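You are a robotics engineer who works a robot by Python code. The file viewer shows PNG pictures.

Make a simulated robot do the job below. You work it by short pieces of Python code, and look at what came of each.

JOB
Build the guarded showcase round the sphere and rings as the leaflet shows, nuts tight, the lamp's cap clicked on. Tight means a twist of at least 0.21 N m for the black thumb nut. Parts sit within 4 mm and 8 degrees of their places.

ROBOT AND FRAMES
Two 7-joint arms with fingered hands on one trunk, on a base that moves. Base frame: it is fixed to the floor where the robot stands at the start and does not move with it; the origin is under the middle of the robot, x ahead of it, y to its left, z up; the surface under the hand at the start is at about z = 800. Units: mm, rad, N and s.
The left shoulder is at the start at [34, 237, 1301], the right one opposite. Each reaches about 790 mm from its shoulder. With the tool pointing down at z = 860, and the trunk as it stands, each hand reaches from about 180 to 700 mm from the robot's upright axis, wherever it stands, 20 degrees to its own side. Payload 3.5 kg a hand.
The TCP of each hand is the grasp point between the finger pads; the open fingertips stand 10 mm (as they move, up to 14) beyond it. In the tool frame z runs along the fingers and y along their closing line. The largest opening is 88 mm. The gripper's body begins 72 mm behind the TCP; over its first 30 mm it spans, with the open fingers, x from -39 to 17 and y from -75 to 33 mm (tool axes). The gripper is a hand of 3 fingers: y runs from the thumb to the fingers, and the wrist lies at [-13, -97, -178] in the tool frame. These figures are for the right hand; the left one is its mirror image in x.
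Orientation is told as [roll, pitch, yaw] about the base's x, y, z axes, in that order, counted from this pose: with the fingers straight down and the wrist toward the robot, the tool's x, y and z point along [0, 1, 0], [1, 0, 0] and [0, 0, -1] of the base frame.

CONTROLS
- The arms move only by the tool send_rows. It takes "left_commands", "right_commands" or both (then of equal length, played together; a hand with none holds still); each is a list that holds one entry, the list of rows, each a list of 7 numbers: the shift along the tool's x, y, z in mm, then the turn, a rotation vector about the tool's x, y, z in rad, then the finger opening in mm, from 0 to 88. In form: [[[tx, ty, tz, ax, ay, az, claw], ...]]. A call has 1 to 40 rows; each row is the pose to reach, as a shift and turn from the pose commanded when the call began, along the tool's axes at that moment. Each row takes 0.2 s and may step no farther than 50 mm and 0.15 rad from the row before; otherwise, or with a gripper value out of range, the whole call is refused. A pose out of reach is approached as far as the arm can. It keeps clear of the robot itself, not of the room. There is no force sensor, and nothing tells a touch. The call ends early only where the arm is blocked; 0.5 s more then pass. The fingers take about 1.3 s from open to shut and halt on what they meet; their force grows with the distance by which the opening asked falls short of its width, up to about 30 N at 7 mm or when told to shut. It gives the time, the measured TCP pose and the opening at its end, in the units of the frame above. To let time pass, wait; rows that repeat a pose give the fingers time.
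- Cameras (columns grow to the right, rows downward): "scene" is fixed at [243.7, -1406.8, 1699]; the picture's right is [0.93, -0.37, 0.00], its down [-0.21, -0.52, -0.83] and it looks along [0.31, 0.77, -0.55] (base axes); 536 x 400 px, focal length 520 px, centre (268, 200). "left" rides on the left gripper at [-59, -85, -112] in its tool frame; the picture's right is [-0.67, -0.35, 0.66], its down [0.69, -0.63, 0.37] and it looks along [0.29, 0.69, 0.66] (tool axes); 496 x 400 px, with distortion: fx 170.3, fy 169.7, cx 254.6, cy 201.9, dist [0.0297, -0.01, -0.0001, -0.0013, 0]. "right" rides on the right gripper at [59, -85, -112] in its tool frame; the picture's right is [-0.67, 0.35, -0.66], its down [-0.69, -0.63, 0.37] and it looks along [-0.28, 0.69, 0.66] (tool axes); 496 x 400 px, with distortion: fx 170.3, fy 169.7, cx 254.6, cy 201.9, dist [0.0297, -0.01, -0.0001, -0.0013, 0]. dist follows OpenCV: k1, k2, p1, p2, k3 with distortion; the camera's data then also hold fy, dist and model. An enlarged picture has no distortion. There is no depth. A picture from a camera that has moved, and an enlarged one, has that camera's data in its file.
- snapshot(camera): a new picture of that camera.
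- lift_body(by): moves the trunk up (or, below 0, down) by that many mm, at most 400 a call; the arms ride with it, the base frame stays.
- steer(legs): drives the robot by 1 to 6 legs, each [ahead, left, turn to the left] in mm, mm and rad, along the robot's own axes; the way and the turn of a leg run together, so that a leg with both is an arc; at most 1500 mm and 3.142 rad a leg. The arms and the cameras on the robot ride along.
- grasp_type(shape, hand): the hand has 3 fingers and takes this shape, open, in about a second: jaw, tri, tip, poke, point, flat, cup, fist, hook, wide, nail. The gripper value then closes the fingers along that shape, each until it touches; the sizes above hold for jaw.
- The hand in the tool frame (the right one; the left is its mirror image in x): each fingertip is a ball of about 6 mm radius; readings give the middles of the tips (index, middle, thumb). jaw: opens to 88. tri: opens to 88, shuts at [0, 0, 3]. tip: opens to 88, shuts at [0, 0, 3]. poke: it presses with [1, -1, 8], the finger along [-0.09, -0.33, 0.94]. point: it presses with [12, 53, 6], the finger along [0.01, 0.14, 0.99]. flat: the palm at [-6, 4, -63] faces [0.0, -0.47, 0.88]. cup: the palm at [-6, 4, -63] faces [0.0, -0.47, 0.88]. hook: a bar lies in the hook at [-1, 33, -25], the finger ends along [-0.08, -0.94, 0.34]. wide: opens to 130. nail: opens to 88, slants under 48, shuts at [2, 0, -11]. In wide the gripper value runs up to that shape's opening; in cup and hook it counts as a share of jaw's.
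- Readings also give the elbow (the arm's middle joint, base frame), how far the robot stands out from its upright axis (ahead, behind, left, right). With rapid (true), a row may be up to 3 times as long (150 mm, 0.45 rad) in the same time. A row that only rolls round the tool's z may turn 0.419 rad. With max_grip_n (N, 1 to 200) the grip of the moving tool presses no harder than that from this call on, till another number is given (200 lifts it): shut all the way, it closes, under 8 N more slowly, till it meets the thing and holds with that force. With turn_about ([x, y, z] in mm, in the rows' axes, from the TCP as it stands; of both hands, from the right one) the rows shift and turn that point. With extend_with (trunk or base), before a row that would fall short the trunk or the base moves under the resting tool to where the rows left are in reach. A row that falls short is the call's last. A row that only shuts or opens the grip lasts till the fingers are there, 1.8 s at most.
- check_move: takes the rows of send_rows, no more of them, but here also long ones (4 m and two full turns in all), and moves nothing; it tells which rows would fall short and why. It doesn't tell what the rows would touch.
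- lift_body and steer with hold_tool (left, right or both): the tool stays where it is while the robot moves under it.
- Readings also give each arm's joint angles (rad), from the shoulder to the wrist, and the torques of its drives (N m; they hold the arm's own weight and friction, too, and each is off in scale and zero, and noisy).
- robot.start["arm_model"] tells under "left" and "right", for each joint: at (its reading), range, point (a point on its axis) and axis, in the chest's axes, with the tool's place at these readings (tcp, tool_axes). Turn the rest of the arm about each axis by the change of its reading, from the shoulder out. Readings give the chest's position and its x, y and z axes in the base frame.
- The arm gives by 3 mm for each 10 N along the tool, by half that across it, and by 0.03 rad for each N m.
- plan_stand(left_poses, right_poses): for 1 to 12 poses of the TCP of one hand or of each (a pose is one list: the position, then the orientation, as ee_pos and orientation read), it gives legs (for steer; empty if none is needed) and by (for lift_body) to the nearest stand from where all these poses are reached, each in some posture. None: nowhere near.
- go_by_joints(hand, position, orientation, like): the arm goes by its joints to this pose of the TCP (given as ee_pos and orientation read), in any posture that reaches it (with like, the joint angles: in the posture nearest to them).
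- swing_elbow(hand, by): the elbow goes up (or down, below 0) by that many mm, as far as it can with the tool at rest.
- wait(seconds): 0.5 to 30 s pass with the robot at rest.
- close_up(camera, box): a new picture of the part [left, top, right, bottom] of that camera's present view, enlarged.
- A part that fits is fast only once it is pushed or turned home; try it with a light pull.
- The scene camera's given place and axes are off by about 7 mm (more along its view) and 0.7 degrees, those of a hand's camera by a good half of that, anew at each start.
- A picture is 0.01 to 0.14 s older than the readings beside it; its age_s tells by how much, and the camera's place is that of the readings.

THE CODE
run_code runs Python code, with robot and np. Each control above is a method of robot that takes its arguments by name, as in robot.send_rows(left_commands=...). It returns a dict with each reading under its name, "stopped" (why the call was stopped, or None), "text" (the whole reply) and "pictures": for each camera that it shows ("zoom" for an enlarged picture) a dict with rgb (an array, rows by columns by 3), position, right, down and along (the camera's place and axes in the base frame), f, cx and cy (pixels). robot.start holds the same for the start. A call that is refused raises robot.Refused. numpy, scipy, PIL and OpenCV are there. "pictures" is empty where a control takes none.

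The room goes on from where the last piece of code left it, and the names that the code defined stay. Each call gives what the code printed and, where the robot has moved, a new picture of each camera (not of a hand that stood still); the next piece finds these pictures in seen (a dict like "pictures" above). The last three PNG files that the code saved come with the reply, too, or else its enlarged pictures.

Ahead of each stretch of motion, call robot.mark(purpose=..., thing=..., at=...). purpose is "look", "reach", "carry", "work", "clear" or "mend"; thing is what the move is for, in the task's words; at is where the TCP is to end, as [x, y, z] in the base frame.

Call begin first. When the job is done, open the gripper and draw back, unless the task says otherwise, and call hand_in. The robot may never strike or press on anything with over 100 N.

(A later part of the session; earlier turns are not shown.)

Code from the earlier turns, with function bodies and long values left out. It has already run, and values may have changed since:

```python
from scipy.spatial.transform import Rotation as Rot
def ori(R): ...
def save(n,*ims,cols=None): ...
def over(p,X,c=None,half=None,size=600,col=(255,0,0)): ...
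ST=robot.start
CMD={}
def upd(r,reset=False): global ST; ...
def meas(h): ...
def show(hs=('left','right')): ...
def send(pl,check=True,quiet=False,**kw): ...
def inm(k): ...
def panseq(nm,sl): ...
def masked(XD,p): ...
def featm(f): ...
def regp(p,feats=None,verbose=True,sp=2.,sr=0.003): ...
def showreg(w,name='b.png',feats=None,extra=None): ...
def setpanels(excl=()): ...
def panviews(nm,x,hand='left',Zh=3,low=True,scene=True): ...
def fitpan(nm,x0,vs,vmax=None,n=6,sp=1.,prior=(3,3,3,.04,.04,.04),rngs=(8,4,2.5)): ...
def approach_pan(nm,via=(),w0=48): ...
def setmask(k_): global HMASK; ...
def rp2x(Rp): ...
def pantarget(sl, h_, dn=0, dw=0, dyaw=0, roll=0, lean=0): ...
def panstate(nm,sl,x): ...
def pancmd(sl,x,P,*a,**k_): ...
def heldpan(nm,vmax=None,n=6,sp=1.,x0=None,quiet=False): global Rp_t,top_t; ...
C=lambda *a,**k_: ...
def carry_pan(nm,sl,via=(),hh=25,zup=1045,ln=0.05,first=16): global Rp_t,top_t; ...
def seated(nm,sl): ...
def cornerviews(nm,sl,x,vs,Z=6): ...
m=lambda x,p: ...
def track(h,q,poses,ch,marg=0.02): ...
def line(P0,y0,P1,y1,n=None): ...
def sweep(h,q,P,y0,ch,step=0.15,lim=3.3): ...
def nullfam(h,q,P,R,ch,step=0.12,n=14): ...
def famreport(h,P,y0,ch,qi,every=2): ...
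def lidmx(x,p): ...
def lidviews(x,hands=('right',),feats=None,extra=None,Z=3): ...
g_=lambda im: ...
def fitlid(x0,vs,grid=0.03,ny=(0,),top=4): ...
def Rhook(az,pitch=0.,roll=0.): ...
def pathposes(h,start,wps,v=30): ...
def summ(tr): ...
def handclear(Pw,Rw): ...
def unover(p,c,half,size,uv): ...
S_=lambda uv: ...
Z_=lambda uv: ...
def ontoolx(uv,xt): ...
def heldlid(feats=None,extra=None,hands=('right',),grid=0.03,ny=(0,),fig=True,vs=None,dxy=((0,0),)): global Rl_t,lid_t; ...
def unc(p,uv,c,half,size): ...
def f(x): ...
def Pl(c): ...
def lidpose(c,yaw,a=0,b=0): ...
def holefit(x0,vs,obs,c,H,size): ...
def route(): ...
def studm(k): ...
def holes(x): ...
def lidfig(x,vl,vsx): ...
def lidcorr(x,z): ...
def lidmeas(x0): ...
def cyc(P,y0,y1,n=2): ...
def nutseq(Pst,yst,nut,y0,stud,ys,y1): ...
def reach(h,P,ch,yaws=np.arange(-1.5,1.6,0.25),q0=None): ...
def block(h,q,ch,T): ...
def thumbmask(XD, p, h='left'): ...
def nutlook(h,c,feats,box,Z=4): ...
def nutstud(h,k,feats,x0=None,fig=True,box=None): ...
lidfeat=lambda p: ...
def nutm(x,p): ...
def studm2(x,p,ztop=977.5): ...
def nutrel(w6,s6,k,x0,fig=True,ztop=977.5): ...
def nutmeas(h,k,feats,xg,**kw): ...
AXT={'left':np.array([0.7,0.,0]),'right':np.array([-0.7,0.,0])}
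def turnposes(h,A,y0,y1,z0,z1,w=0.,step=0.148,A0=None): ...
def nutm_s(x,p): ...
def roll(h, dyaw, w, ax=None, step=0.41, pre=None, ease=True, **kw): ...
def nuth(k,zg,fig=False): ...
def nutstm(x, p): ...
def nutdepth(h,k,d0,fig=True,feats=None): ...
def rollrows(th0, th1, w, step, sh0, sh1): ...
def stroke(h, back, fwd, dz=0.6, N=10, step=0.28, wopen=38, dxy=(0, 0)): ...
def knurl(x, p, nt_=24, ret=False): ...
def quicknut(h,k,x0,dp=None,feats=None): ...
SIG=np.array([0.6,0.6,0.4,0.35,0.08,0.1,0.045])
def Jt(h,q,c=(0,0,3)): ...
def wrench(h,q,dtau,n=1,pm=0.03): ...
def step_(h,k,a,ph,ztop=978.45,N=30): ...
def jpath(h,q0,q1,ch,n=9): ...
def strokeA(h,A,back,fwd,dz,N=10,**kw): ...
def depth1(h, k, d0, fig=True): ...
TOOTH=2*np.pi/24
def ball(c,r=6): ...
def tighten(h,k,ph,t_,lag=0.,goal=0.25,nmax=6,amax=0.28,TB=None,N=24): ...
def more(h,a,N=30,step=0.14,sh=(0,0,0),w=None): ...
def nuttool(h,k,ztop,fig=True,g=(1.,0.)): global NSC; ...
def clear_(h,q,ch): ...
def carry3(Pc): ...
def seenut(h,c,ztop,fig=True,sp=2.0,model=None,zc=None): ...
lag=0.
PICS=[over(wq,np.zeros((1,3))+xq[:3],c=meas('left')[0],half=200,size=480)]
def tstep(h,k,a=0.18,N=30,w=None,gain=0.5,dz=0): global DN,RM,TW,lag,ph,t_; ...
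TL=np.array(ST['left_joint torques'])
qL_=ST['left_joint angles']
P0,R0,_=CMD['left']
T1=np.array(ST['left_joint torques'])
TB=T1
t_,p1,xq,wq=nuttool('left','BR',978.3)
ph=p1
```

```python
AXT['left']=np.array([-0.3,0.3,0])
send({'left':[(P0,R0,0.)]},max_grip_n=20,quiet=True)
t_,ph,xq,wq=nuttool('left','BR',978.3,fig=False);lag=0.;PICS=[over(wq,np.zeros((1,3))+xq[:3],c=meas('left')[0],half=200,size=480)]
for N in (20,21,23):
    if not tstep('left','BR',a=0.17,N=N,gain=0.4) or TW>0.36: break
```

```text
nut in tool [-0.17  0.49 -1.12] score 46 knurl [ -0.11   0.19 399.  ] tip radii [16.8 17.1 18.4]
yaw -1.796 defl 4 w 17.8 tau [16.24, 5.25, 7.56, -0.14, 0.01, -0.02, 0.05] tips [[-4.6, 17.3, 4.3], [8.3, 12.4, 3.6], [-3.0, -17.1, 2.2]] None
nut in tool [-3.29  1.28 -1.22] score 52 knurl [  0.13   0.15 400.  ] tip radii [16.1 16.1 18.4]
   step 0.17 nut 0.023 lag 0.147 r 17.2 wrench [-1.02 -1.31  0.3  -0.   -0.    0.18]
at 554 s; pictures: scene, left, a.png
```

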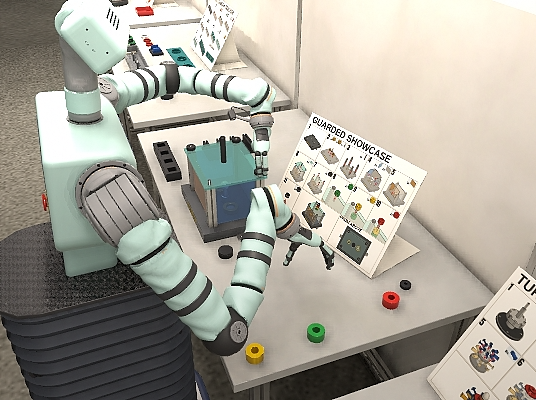

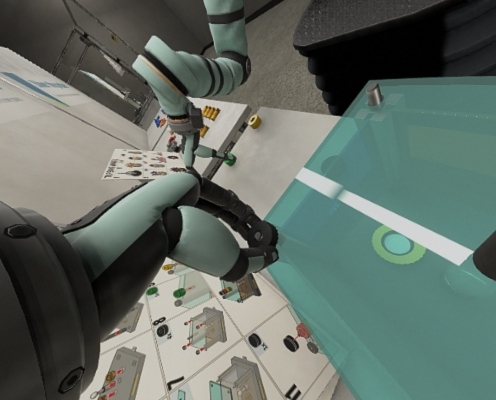

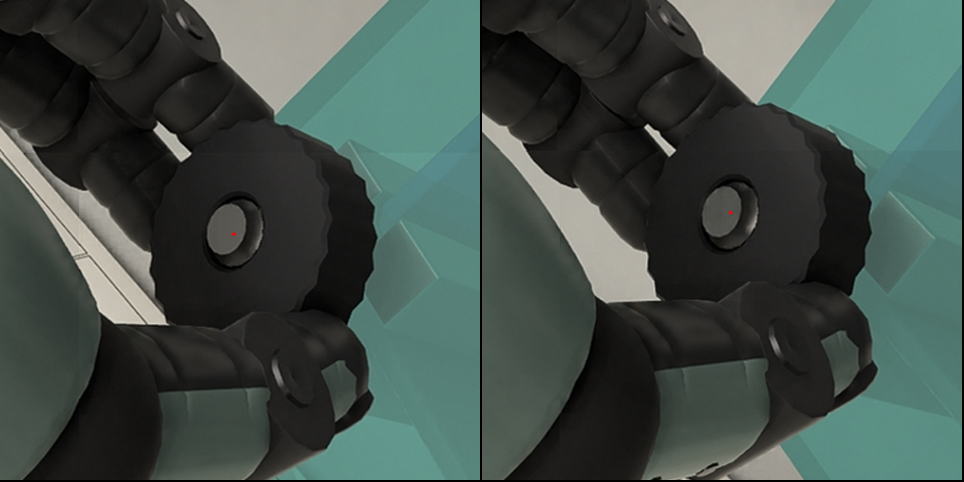

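```python
import inspect
robot.mark(purpose='work',thing='thumb nut',at=[686,-270,977])
ok=tstep('left','BR',a=0.17,N=21,gain=0.4);print(ok,TW,DN)
```

```text
yaw -1.968 defl 2 w 16.2 tau [16.33, 4.56, 8.3, 1.27, 0.39, 0.24, 0.1] tips [[-8.0, 16.8, 4.6], [9.7, 11.5, 3.5], [-1.5, -16.5, 1.8]] None
nut in tool [-1.67 -0.03 -0.86] score 43 knurl [ -0.     0.16 394.  ] tip radii [18.  16.2 16.5]
   step 0.17 nut 0.134 lag 0.183 r 16.8 wrench [-1.75  0.81 -0.85  0.    0.    0.2 ]
True 0.1957985196344016 0.13377355079188302
at 554 s; pictures: scene, left, a.png
```

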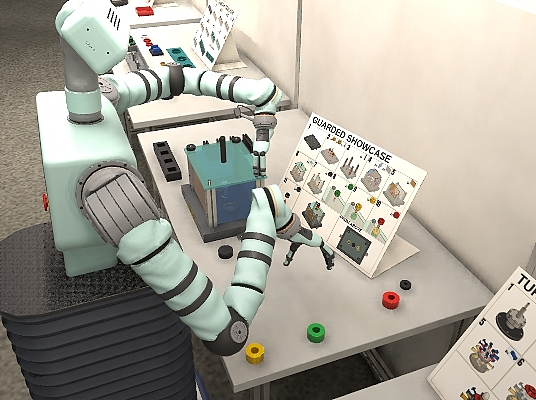

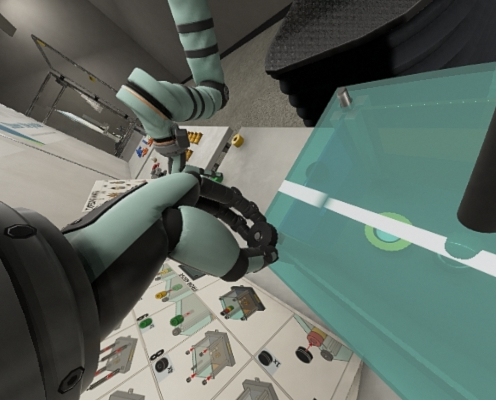

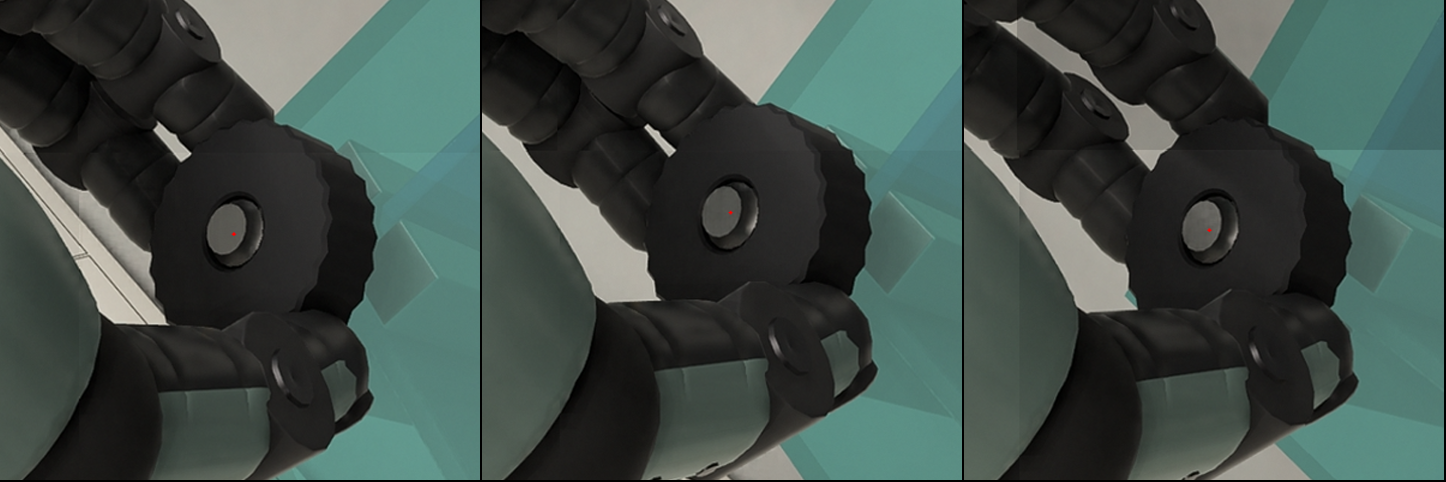

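```python
ok=tstep('left','BR',a=0.17,N=24,gain=0.4);print(ok,TW,DN)
```

```text
yaw -2.138 defl 2 w 14.3 tau [17.62, 4.82, 8.79, 1.1, 0.38, 0.52, 0.03] tips [[-12.0, 12.4, 2.7], [12.3, 12.7, 2.8], [-1.5, -16.5, 1.8]] None
nut in tool [ 1.26  1.85 -1.09] score 46 knurl [  0.13   0.14 337.  ] tip radii [16.9 15.5 18.6]
   step 0.17 nut 0.132 lag 0.221 r 17.4 wrench [ 0.3   0.93 -2.12  0.    0.    0.21]
True 0.2122460620939287 0.13202635066214846
at 555 s; pictures: scene, left, a.png
```

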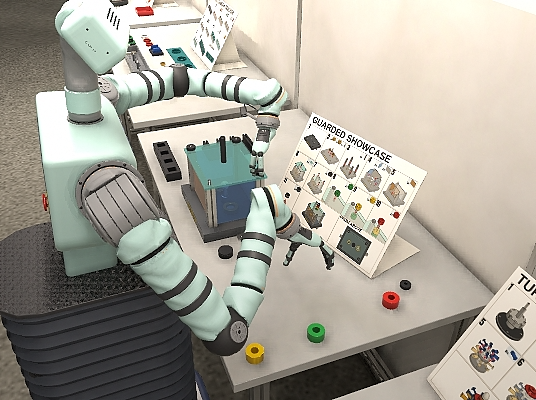

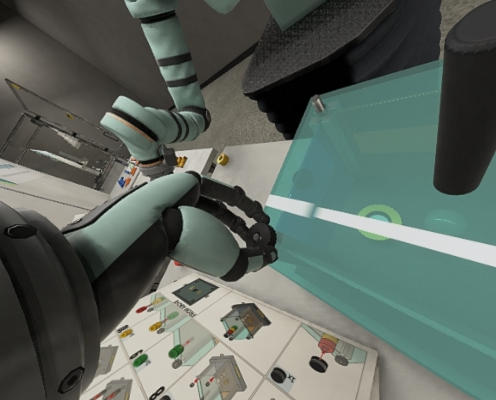

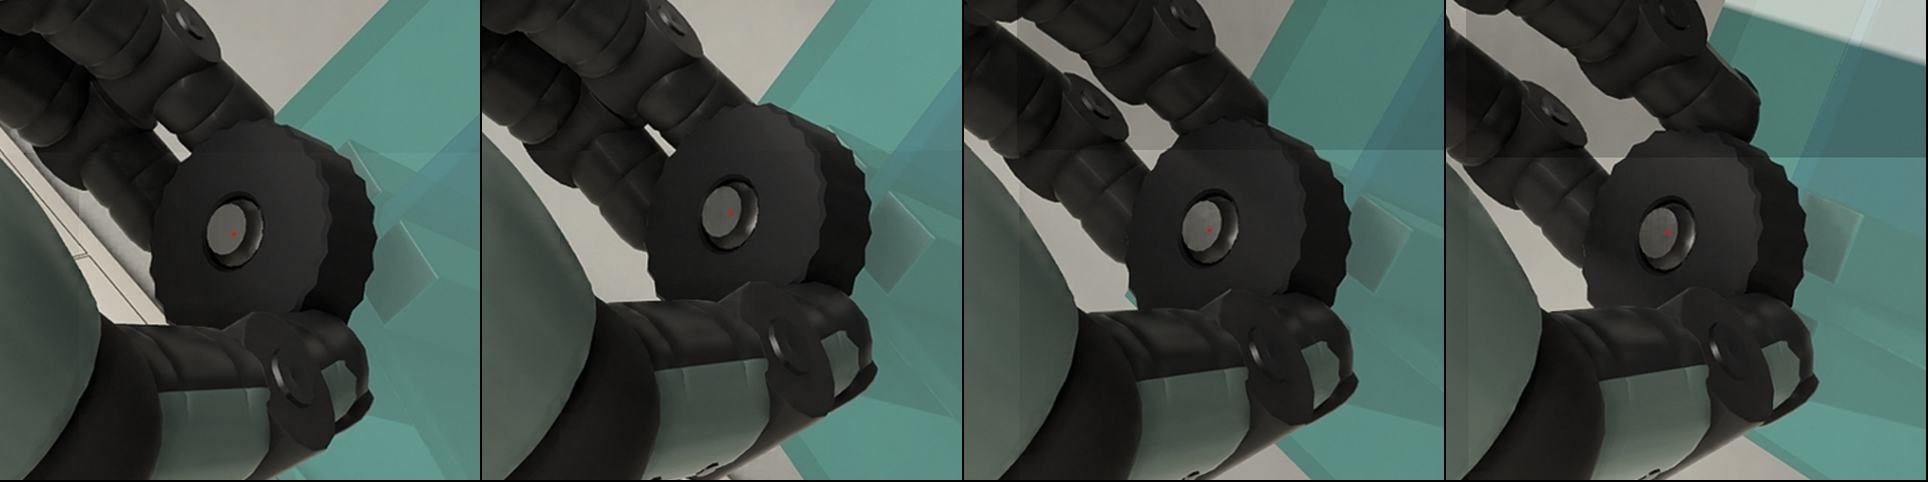

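```python
ok=tstep('left','BR',a=0.17,N=24,gain=0.3);print(ok,TW,DN)
```

```text
yaw -2.302 defl 8 w 14.0 tau [17.1, 5.43, 8.0, 0.15, -0.15, -0.2, -0.03] tips [[-10.9, 13.4, 3.7], [9.7, 13.0, 3.1], [-4.4, -16.7, 2.0]] None
nut in tool [ 2.4  -0.71 -1.15] score 27 knurl [  0.11   0.17 282.  ] tip radii [19.4 15.5 17.4]
   step 0.17 nut 0.015 lag 0.376 r 17.4 wrench [-1.41 -1.85 -0.92  0.   -0.    0.32]
False 0.31540231165685284 0.01462753006361886
at 556 s; pictures: scene, left, a.png
```

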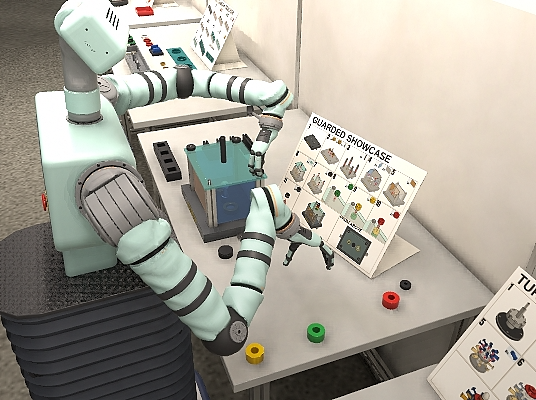

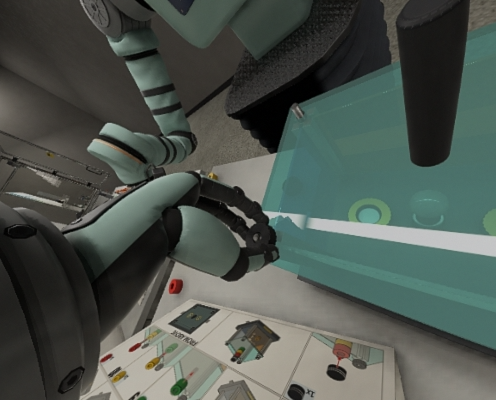

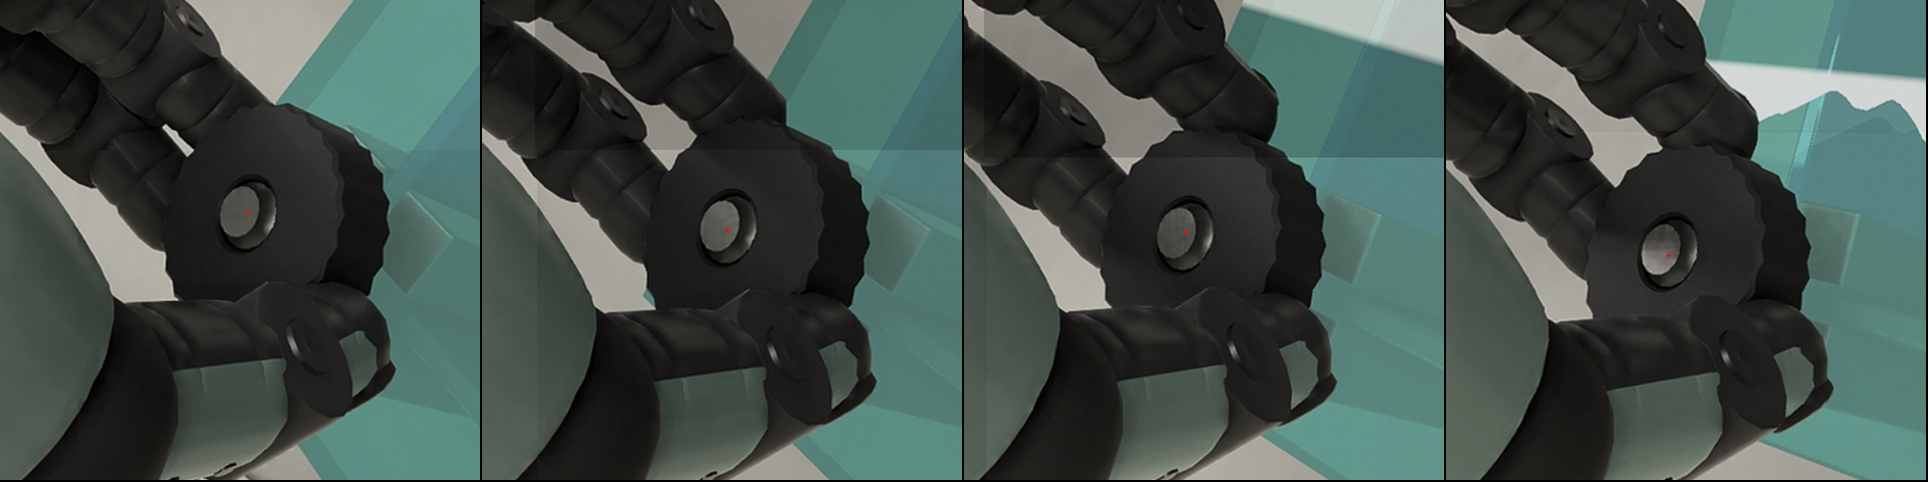

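```python
r=robot.snapshot(camera='scene');print([k for k in r if 'torq' in k or 'angles' in k]);print(ST['left_joint torques'],TB,ST['left_joint angles'])
print(CMD['left'][0],ori(CMD['left'][1]),meas('left')[0],ori(meas('left')[1]))
t,p1,x,w6=nuttool('left','BR',978.3)
```

```text
[]
[17.1, 5.43, 8.0, 0.15, -0.15, -0.2, -0.03] [15.8   4.88  8.47  0.05  0.07  0.39  0.18] [1.272, 0.873, -1.075, 1.515, 2.634, -1.819, -0.883]
[ 688.44 -264.91  977.32] [ 0.    0.   -2.31] [ 686.7 -269.2  976.5] [-0.  -0.  -2.3]
nut in tool [ 2.37 -0.68 -1.15] score 30 knurl [  0.11   0.17 271.  ] tip radii [19.3 15.5 17.4]
at 556 s; pictures: a.png
```

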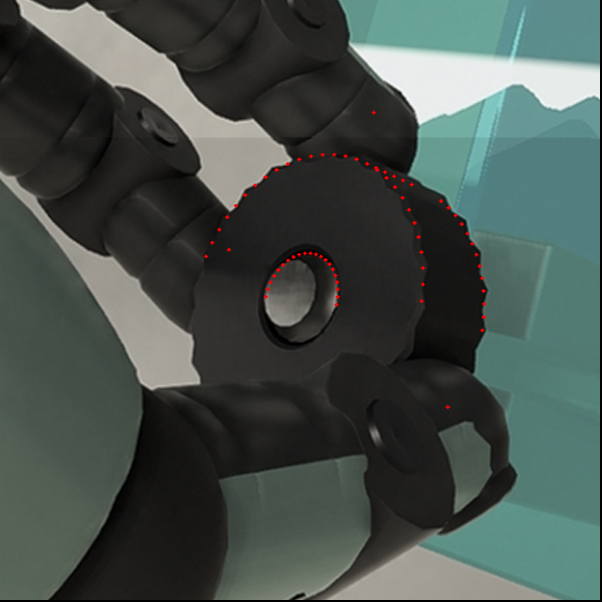

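```python
ok=tstep('left','BR',a=0.11,N=25,gain=0.5);print(ok,TW,DN);TL=np.array(ST['left_joint torques'])
```

```text
yaw -2.419 defl 1 w 15.3 tau [19.35, 3.65, 8.6, -0.54, -0.19, 0.89, -0.1] tips [[-7.4, 13.0, 3.1], [8.3, 14.2, 3.8], [-5.2, -17.0, 1.8]] None
nut in tool [ 3.63 -2.6  -1.15] score 25 knurl [  0.11   0.11 220.  ] tip radii [19.1 17.4 16.9]
   step 0.11 nut 0.004 lag 0.482 r 17.6 wrench [ 5.91 -1.41 -0.22  0.   -0.    0.12]
False 0.11695840772706412 0.004440489838079931
at 557 s; pictures: scene, left, a.png
```

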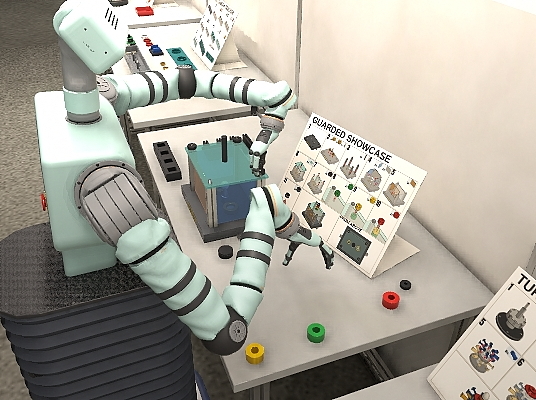

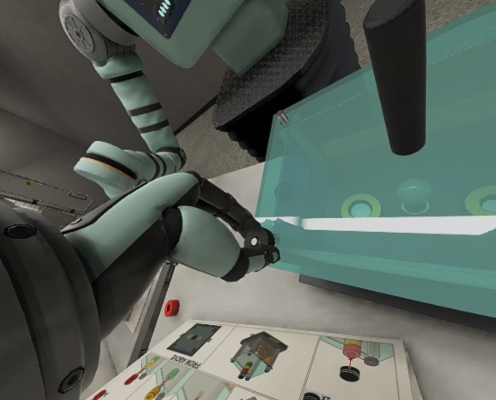

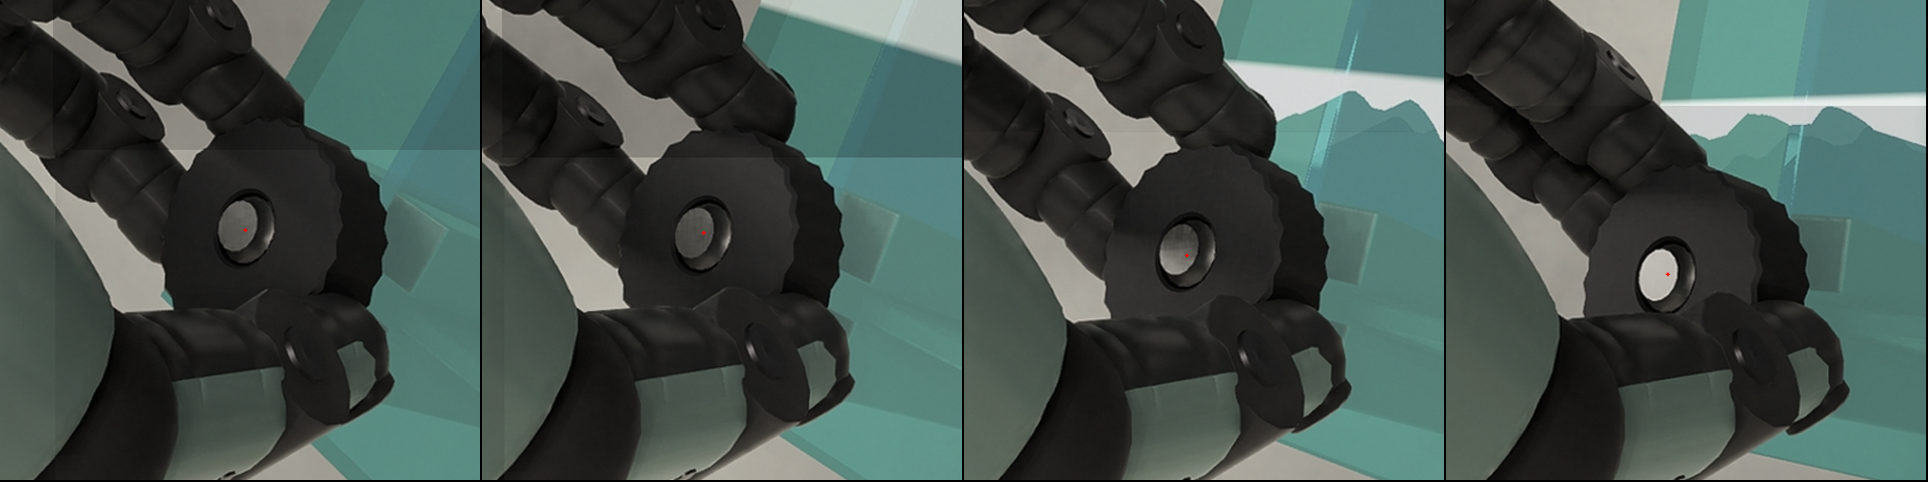

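```python
qL=ST['left_joint angles']
r=robot.send_rows(left_commands=[[[0,0,0,0,0,0,39.]]]);upd(r);CMD['left'][2]=39.;show(('left',))
T1=np.array(ST['left_joint torques']);print(T1,ST['left_joint angles'])
print('last',wrench('left',qL,TL-T1))
print('before',wrench('left',[1.272, 0.873, -1.075, 1.515, 2.634, -1.819, -0.883],np.array([17.1, 5.43, 8.0, 0.15, -0.15, -0.2, -0.03])-T1))
print('baseline drift',wrench('left',qL,T1-TB))
print(SIG);print(Jt('left',qL).round(3))
t,p1,x,w6=nuttool('left','BR',978.3)
```

```text
t 558.5 stopped None base [238.7, -402.0, 0.011] chest [241.7, -400.3, 1192.7]
left [689.5, -271.2, 976.6] [0.002, 0.004, -2.421] w 39.0 | meas-cmd [ 0.07 -5.33 -0.72] [ 1.14 -4.32 -1.  ] 
   elbow [557.6, -16.2, 1157.8] q [1.297, 0.838, -1.091, 1.473, 2.676, -1.911, -0.937] 
   tau [18.02, 4.77, 8.02, 0.86, 0.12, 0.35, 0.17] tips [[-3.5, 25.7, 3.0], [9.3, 27.0, 3.4], [-0.6, -26.8, 1.8]]
[18.02  4.77  8.02  0.86  0.12  0.35  0.17] [1.297, 0.838, -1.091, 1.473, 2.676, -1.911, -0.937]
last (array([ 6.28, -1.43,  0.94, -0.  , -0.  ,  0.05]), array([0.84, 0.65, 1.09, 0.03, 0.03, 0.07]))
before (array([-1.04, -1.88,  0.14, -0.  ,  0.  ,  0.25]), array([0.82, 0.66, 1.08, 0.03, 0.03, 0.07]))
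baseline drift (array([-0.37,  0.02, -1.15,  0.01, -0.  ,  0.06]), array([0.84, 0.65, 1.09, 0.03, 0.03, 0.07]))
[0.6  0.6  0.4  0.35 0.08 0.1  0.04]
[[ 0.22 -0.06 -0.39  0.7   0.65  0.29]
 [-0.21 -0.4  -0.07  0.45 -0.09 -0.89]
 [ 0.19 -0.03 -0.3  -0.11  0.98 -0.15]
 [-0.04  0.27 -0.04  0.01  0.15  0.99]
 [-0.    0.18 -0.1  -1.   -0.01  0.01]
 [ 0.13  0.1  -0.05 -0.51  0.26 -0.82]
 [-0.03  0.01 -0.01  0.   -0.6  -0.8 ]]
nut in tool [-1.44  0.78 -1.13] score 59 knurl [  0.12   0.17 550.  ] tip radii [25.  28.3 27.6]
at 559 s; pictures: scene, left, a.png
```

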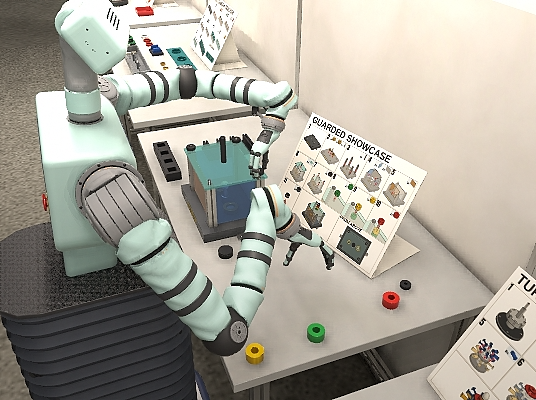

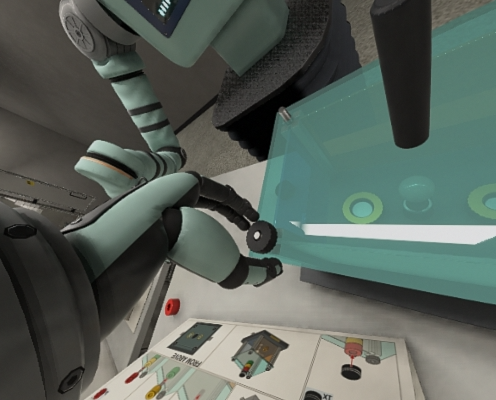

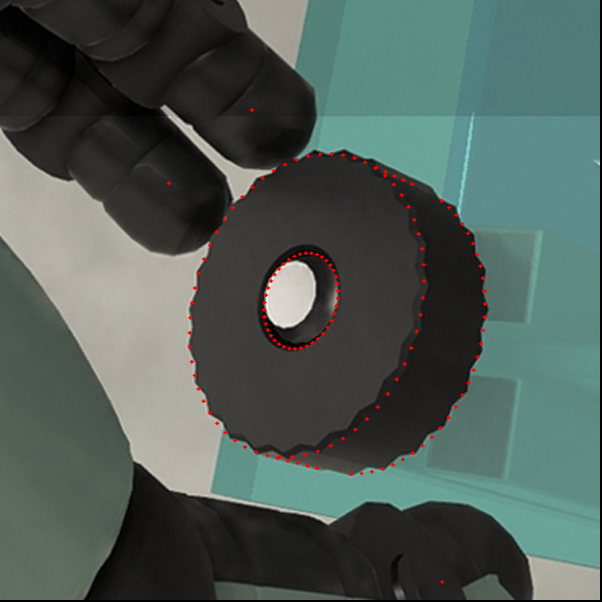

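```python
h='left';P0,R0,_=CMD[h];A=(P0+R0@np.array([-1.44,0.78,0]))[:2];print(A)
ax=AXT[h];sh=R0.T@np.r_[A-(P0+R0@ax)[:2],0];back=0.9
rows=rollrows(0,-back,38,0.41,0*sh,sh)
r=robot.send_rows(left_commands=[rows],turn_about=[float(v) for v in ax]);upd(r)
R1=R0@Rot.from_rotvec([0,0,-back]).as_matrix();CMD[h]=[P0+R0@ax+R0@sh-R1@ax,R1,38.];show((h,))
t_,ph,x,w6=nuttool(h,'BR',978.3);lag=0;TB=np.array(ST['left_joint torques']);PICS=[]
```

```text
[ 687.9 -265.3]
t 559.7 stopped None base [238.7, -402.0, 0.011] chest [241.4, -399.6, 1192.3]
left [688.2, -270.6, 976.9] [0.004, 0.004, -1.517] w 37.6 | meas-cmd [ 0.02 -5.61 -0.42] [ 4.2  -3.79  2.99] 
   elbow [509.2, 49.2, 1168.7] q [1.175, 1.093, -1.063, 1.857, 2.138, -1.183, -0.323] 
   tau [14.96, 5.21, 8.35, 0.41, 0.06, 0.48, 0.13] tips [[-5.0, 25.1, 2.8], [9.2, 24.5, 4.1], [-0.3, -26.0, 1.6]]
nut in tool [-0.67 -1.57 -1.06] score 48 knurl [  0.1    0.14 535.  ] tip radii [27.  27.9 24.4]
at 560 s; pictures: scene, left, a.png
```

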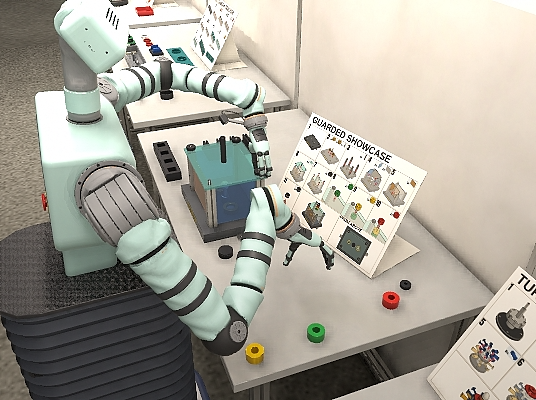

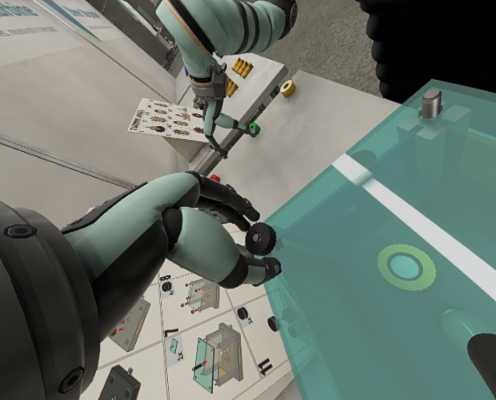

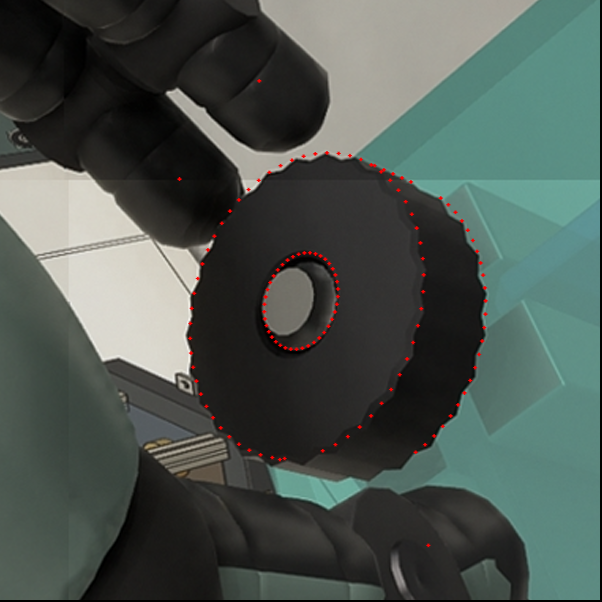

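```python
P0,R0,_=CMD[h];sh=np.array([-0.4,-1.7,0])
r=robot.send_rows(left_commands=[[[*map(float,sh),0,0,0,34.],[*map(float,sh),0,0,0,0.]]],max_grip_n=19);upd(r);CMD[h]=[P0+R0@sh,R0,0.];show((h,))
t_,ph,x,w6=nuttool(h,'BR',978.3,fig=False)
if NSC[0]>30 and abs(t_[0]-AXT[h][0])<2.5:
    ok=tstep('left','BR',a=0.17,N=20,gain=0.5);print(ok,TW,DN)
```

```text
t 561.1 stopped None base [238.7, -402.0, 0.011] chest [241.5, -399.4, 1192.3]
left [687.6, -266.5, 977.0] [0.005, 0.002, -1.523] w 22.3 | meas-cmd [-0.1  -3.19 -0.32] [ 2.24 -4.9  -3.  ] 
   elbow [506.2, 50.7, 1165.1] q [1.169, 1.101, -1.058, 1.861, 2.147, -1.185, -0.332] 
   tau [14.84, 4.71, 7.53, 0.19, -0.04, 0.27, 0.13] tips [[-5.4, 18.6, 3.2], [9.6, 16.3, 3.1], [0.4, -14.6, 2.1]]
nut in tool [-1.21  4.82 -1.06] score 45 knurl [  0.1    0.14 419.  ] tip radii [14.4 15.8 19.5]
yaw -1.687 defl 3 w 17.3 tau [17.25, 4.12, 8.84, 1.43, 0.42, 0.91, 0.14] tips [[-4.2, 14.7, 2.7], [9.9, 11.7, 2.2], [-3.1, -12.1, 1.6]] None
nut in tool [-0.17  5.22 -1.28] score 40 knurl [  0.09   0.13 327.  ] tip radii [10.3 12.  17.6]
   step 0.17 nut 0.011 lag 0.159 r 14.4 wrench [ 0.08  2.26 -1.96  0.    0.    0.05]
False 0.04968714973178592 0.011400299205453795
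at 562 s; pictures: scene, left, a.png
```

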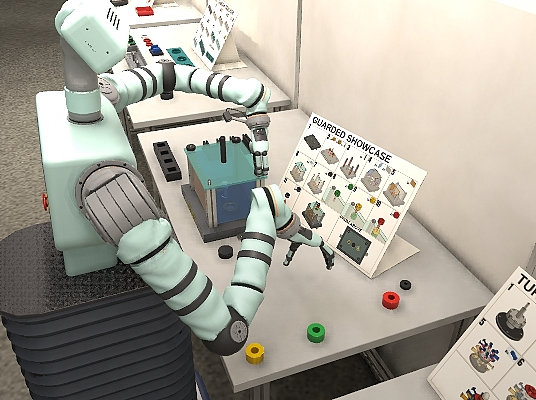

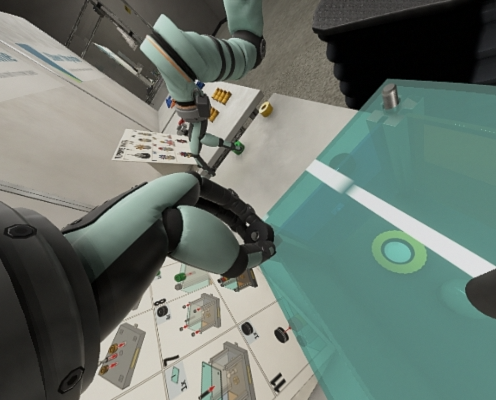

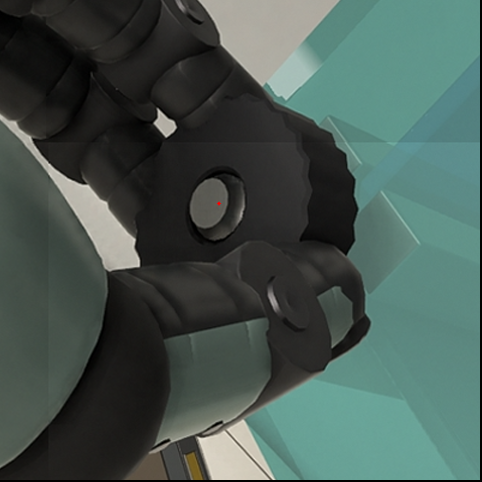

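```python
robot.mark(purpose='mend',thing='thumb nut',at=[686,-270,977])
P0,R0,_=CMD[h];sh=np.array([0,1.0,0])
r=robot.send_rows(left_commands=[[[*map(float,sh),0,0,0,26.],[*map(float,sh),0,0,0,34.]]]);upd(r);CMD[h]=[P0+R0@sh,R0,34.];show((h,))
t_,ph,x,w6=nuttool(h,'BR',978.3);print(wrench(h,ST['left_joint angles'],np.array(ST['left_joint torques'])-TB)[0])
```

```text
t 563.4 stopped None base [238.7, -402.0, 0.011] chest [241.7, -399.2, 1193.1]
left [686.1, -268.8, 975.4] [0.002, 0.001, -1.688] w 34.3 | meas-cmd [-1.07 -4.42 -1.92] [ 0.76 -2.1   2.  ] 
   elbow [520.1, 39.1, 1162.3] q [1.178, 1.054, -1.045, 1.787, 2.272, -1.306, -0.49] 
   tau [15.77, 5.23, 8.34, 0.79, 0.13, 0.5, 0.09] tips [[-5.1, 22.8, 4.3], [9.6, 22.7, 2.9], [-0.9, -24.6, 2.1]]
nut in tool [ 1.96  1.82 -1.36] score 45 knurl [  0.11   0.18 534.  ] tip radii [22.1 22.2 26.6]
[-0.17  0.13 -0.7   0.    0.    0.07]
at 563 s; pictures: scene, left, a.png
```

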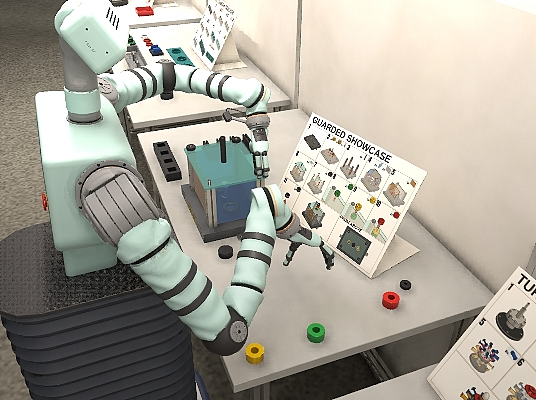

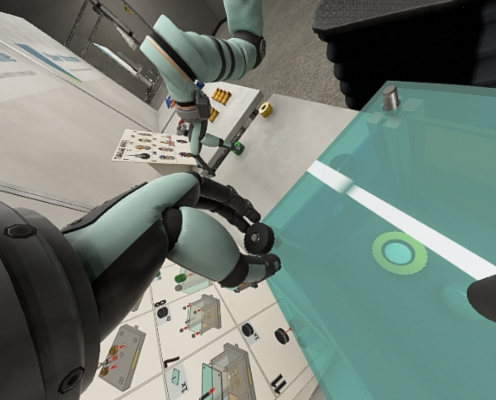

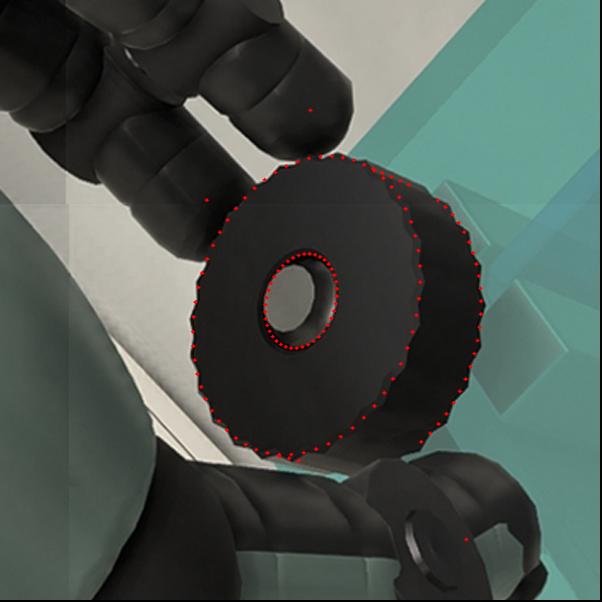

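```python
robot.mark(purpose='work',thing='thumb nut',at=[686,-270,977])
P0,R0,_=CMD[h];sh=np.array([2.0,2.0,0])
r=robot.send_rows(left_commands=[[[*map(float,sh),0,0,0,34.],[*map(float,sh),0,0,0,0.]]],max_grip_n=14);upd(r);CMD[h]=[P0+R0@sh,R0,0.];show((h,))
t_,ph,x,w6=nuttool(h,'BR',978.3);lag=0;PICS=[];print(wrench(h,ST['left_joint angles'],np.array(ST['left_joint torques'])-TB)[0])
```

```text
t 564.7 stopped None base [238.7, -402.0, 0.011] chest [241.8, -399.4, 1193.1]
left [688.2, -270.2, 976.1] [0.002, 0.001, -1.688] w 21.2 | meas-cmd [-0.72 -3.6  -1.22] [ 0.76 -2.1   2.  ] 
   elbow [520.9, 40.8, 1160.2] q [1.183, 1.045, -1.047, 1.778, 2.272, -1.307, -0.489] 
   tau [15.15, 5.83, 8.18, 0.86, 0.06, 0.44, 0.16] tips [[-5.9, 16.2, 4.3], [9.1, 13.9, 4.5], [-0.2, -20.3, 2.3]]
nut in tool [-0.74 -0.43 -1.22] score 46 knurl [  0.11   0.18 428.  ] tip radii [17.4 17.4 19.9]
[-0.51 -0.45 -0.28  0.    0.   -0.02]
at 565 s; pictures: scene, left, a.png
```

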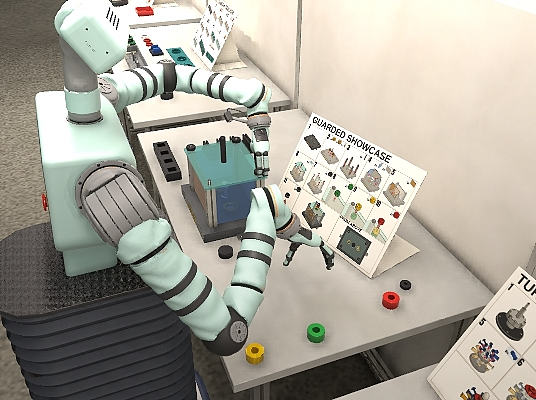

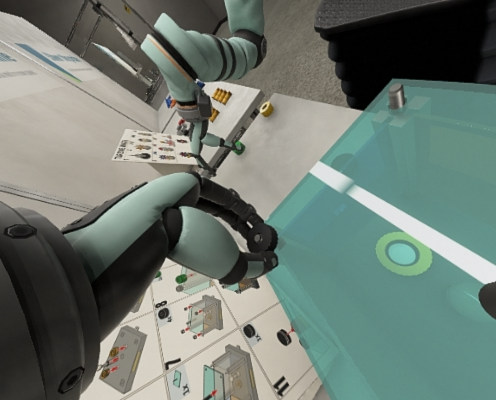

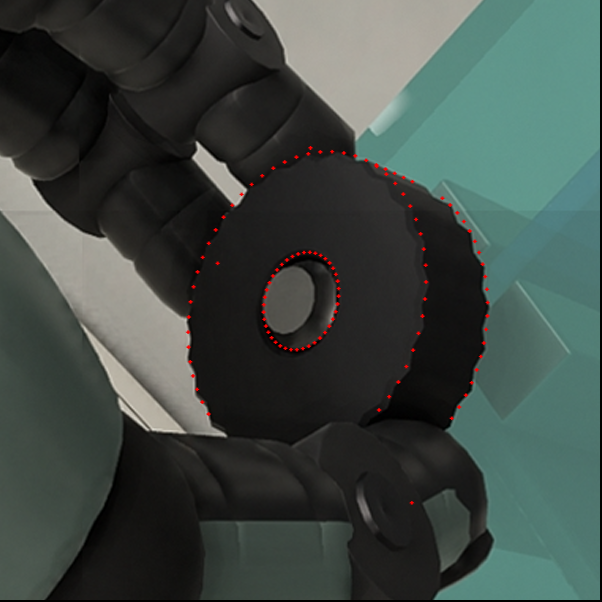

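```python
TB=(TB+np.array(ST['left_joint torques'])+np.array([15.77, 5.23, 8.34, 0.79, 0.13, 0.5, 0.09]))/3
TB=(np.array(ST['left_joint torques'])+np.array([15.77, 5.23, 8.34, 0.79, 0.13, 0.5, 0.09]))/2
LOGT=[]
for N in (18,21):
    ok=tstep('left','BR',a=0.17,N=N,gain=0.5);print(ok,TW,DN);LOGT.append((ST['left_joint angles'],ST['left_joint torques']))
    if not ok: break
```

```text
yaw -1.856 defl 4 w 18.1 tau [16.36, 5.16, 8.38, 0.74, 0.23, 0.22, 0.23] tips [[-6.0, 15.4, 4.4], [10.0, 10.9, 2.5], [-1.8, -19.3, 2.2]] None
nut in tool [-0.36  1.3  -1.2 ] score 42 knurl [  0.1    0.16 395.  ] tip radii [15.2 14.1 20.6]
   step 0.17 nut 0.016 lag 0.154 r 17.7 wrench [-1.74 -1.21 -1.59  0.   -0.   -0.04]
True -0.04206804261735048 0.01633621699919588
yaw -2.017 defl 13 w 16.5 tau [17.14, 4.65, 7.78, 0.96, 0.45, -0.32, 0.08] tips [[-7.4, 15.3, 4.1], [8.9, 9.5, 3.5], [-3.0, -18.1, 2.0]] None
nut in tool [-3.3   0.34 -1.11] score 49 knurl [  0.07   0.16 390.  ] tip radii [15.5 15.3 18.4]
   step 0.17 nut 0.024 lag 0.299 r 16.9 wrench [-4.4  -1.52 -2.56  0.   -0.    0.27]
False 0.2659285513575528 0.02418610785427497
at 566 s; pictures: scene, left, a.png
```

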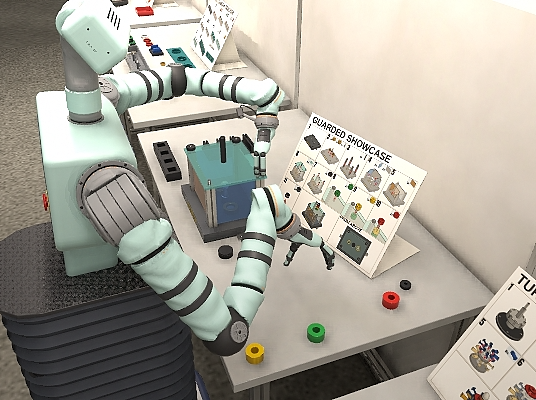

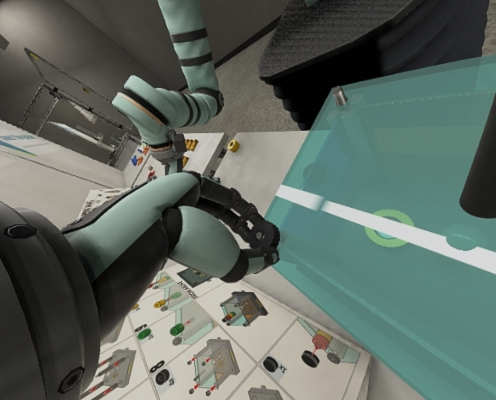

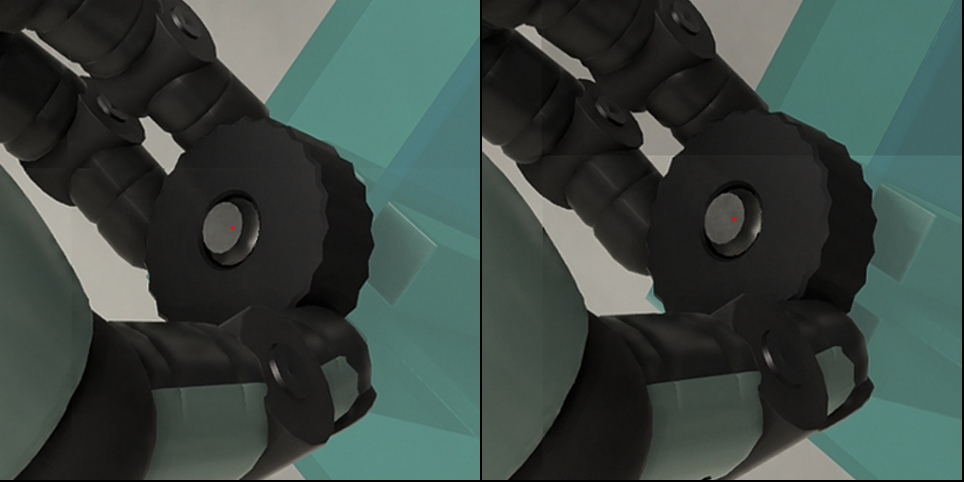

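```python
ok=tstep('left','BR',a=0.16,N=24,gain=0.5);print(ok,TW,DN);LOGT.append((ST['left_joint angles'],ST['left_joint torques']))
```

```text
yaw -2.182 defl 8 w 16.5 tau [17.59, 4.97, 7.24, 1.33, 0.51, -0.11, 0.19] tips [[0.0, 15.4, 3.0], [9.9, 10.8, 2.5], [-3.0, -18.1, 2.0]] None
nut in tool [-2.43 -1.9  -0.94] score 42 knurl [  0.07   0.2  364.  ] tip radii [17.5 17.7 16.2]
   step 0.16 nut 0.009 lag 0.451 r 16.9 wrench [-4.52 -0.11 -2.26  0.   -0.    0.15]
True 0.14611583337169604 0.008918495602263238
at 567 s; pictures: scene, left, a.png
```

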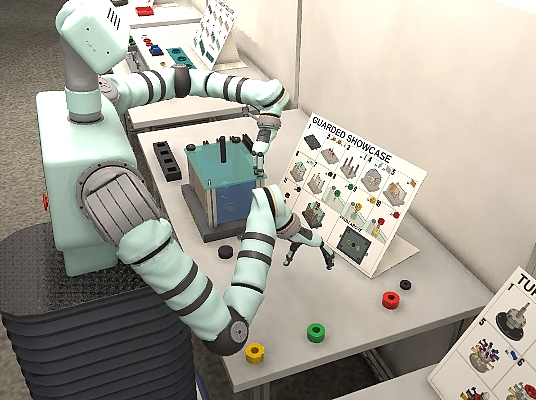

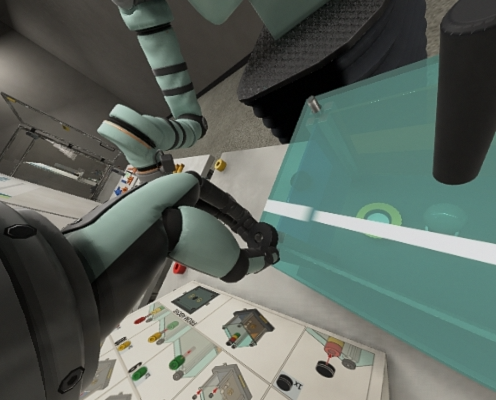

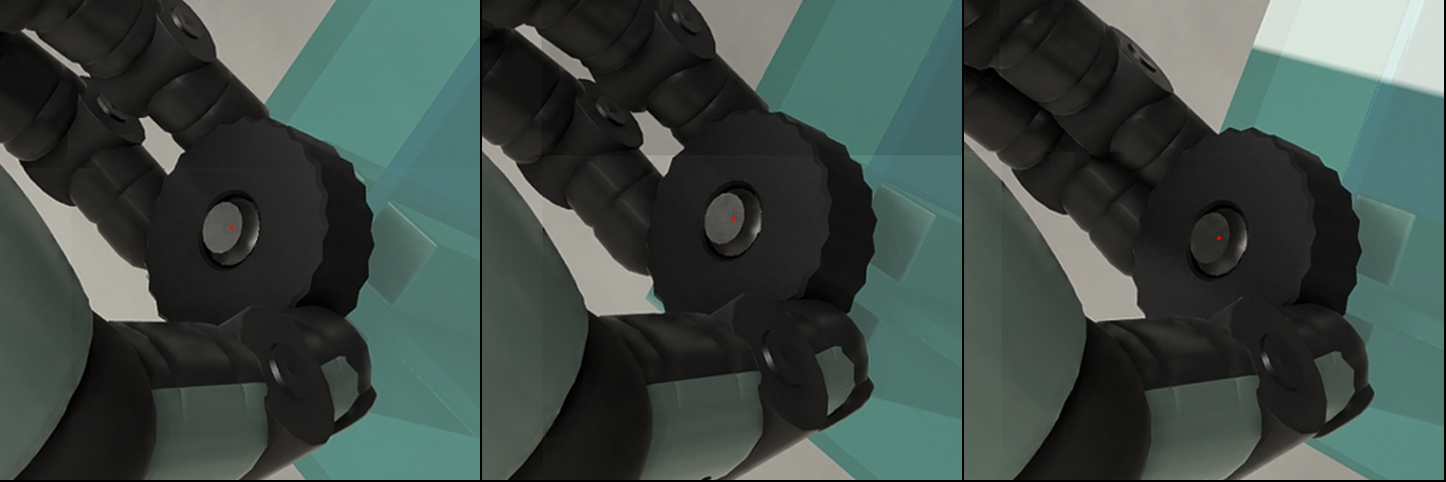

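```python
ok=tstep('left','BR',a=0.16,N=26,gain=0.6);print(ok,TW,DN);LOGT.append((ST['left_joint angles'],ST['left_joint torques']))
```

```text
yaw -2.336 defl 14 w 15.7 tau [18.24, 5.12, 7.52, 0.79, 0.21, -0.31, 0.0] tips [[-7.1, 14.4, 3.3], [9.0, 12.6, 2.6], [-2.1, -17.9, 1.7]] None
nut in tool [-0.86 -0.99 -1.14] score 45 knurl [ -0.07   0.14 361.  ] tip radii [16.6 16.8 17. ]
   step 0.16 nut 0.132 lag 0.478 r 16.8 wrench [-3.5  -1.3  -2.83  0.   -0.01  0.34]
True 0.33799370501418713 0.13220558862858375
at 568 s; pictures: scene, left, a.png
```

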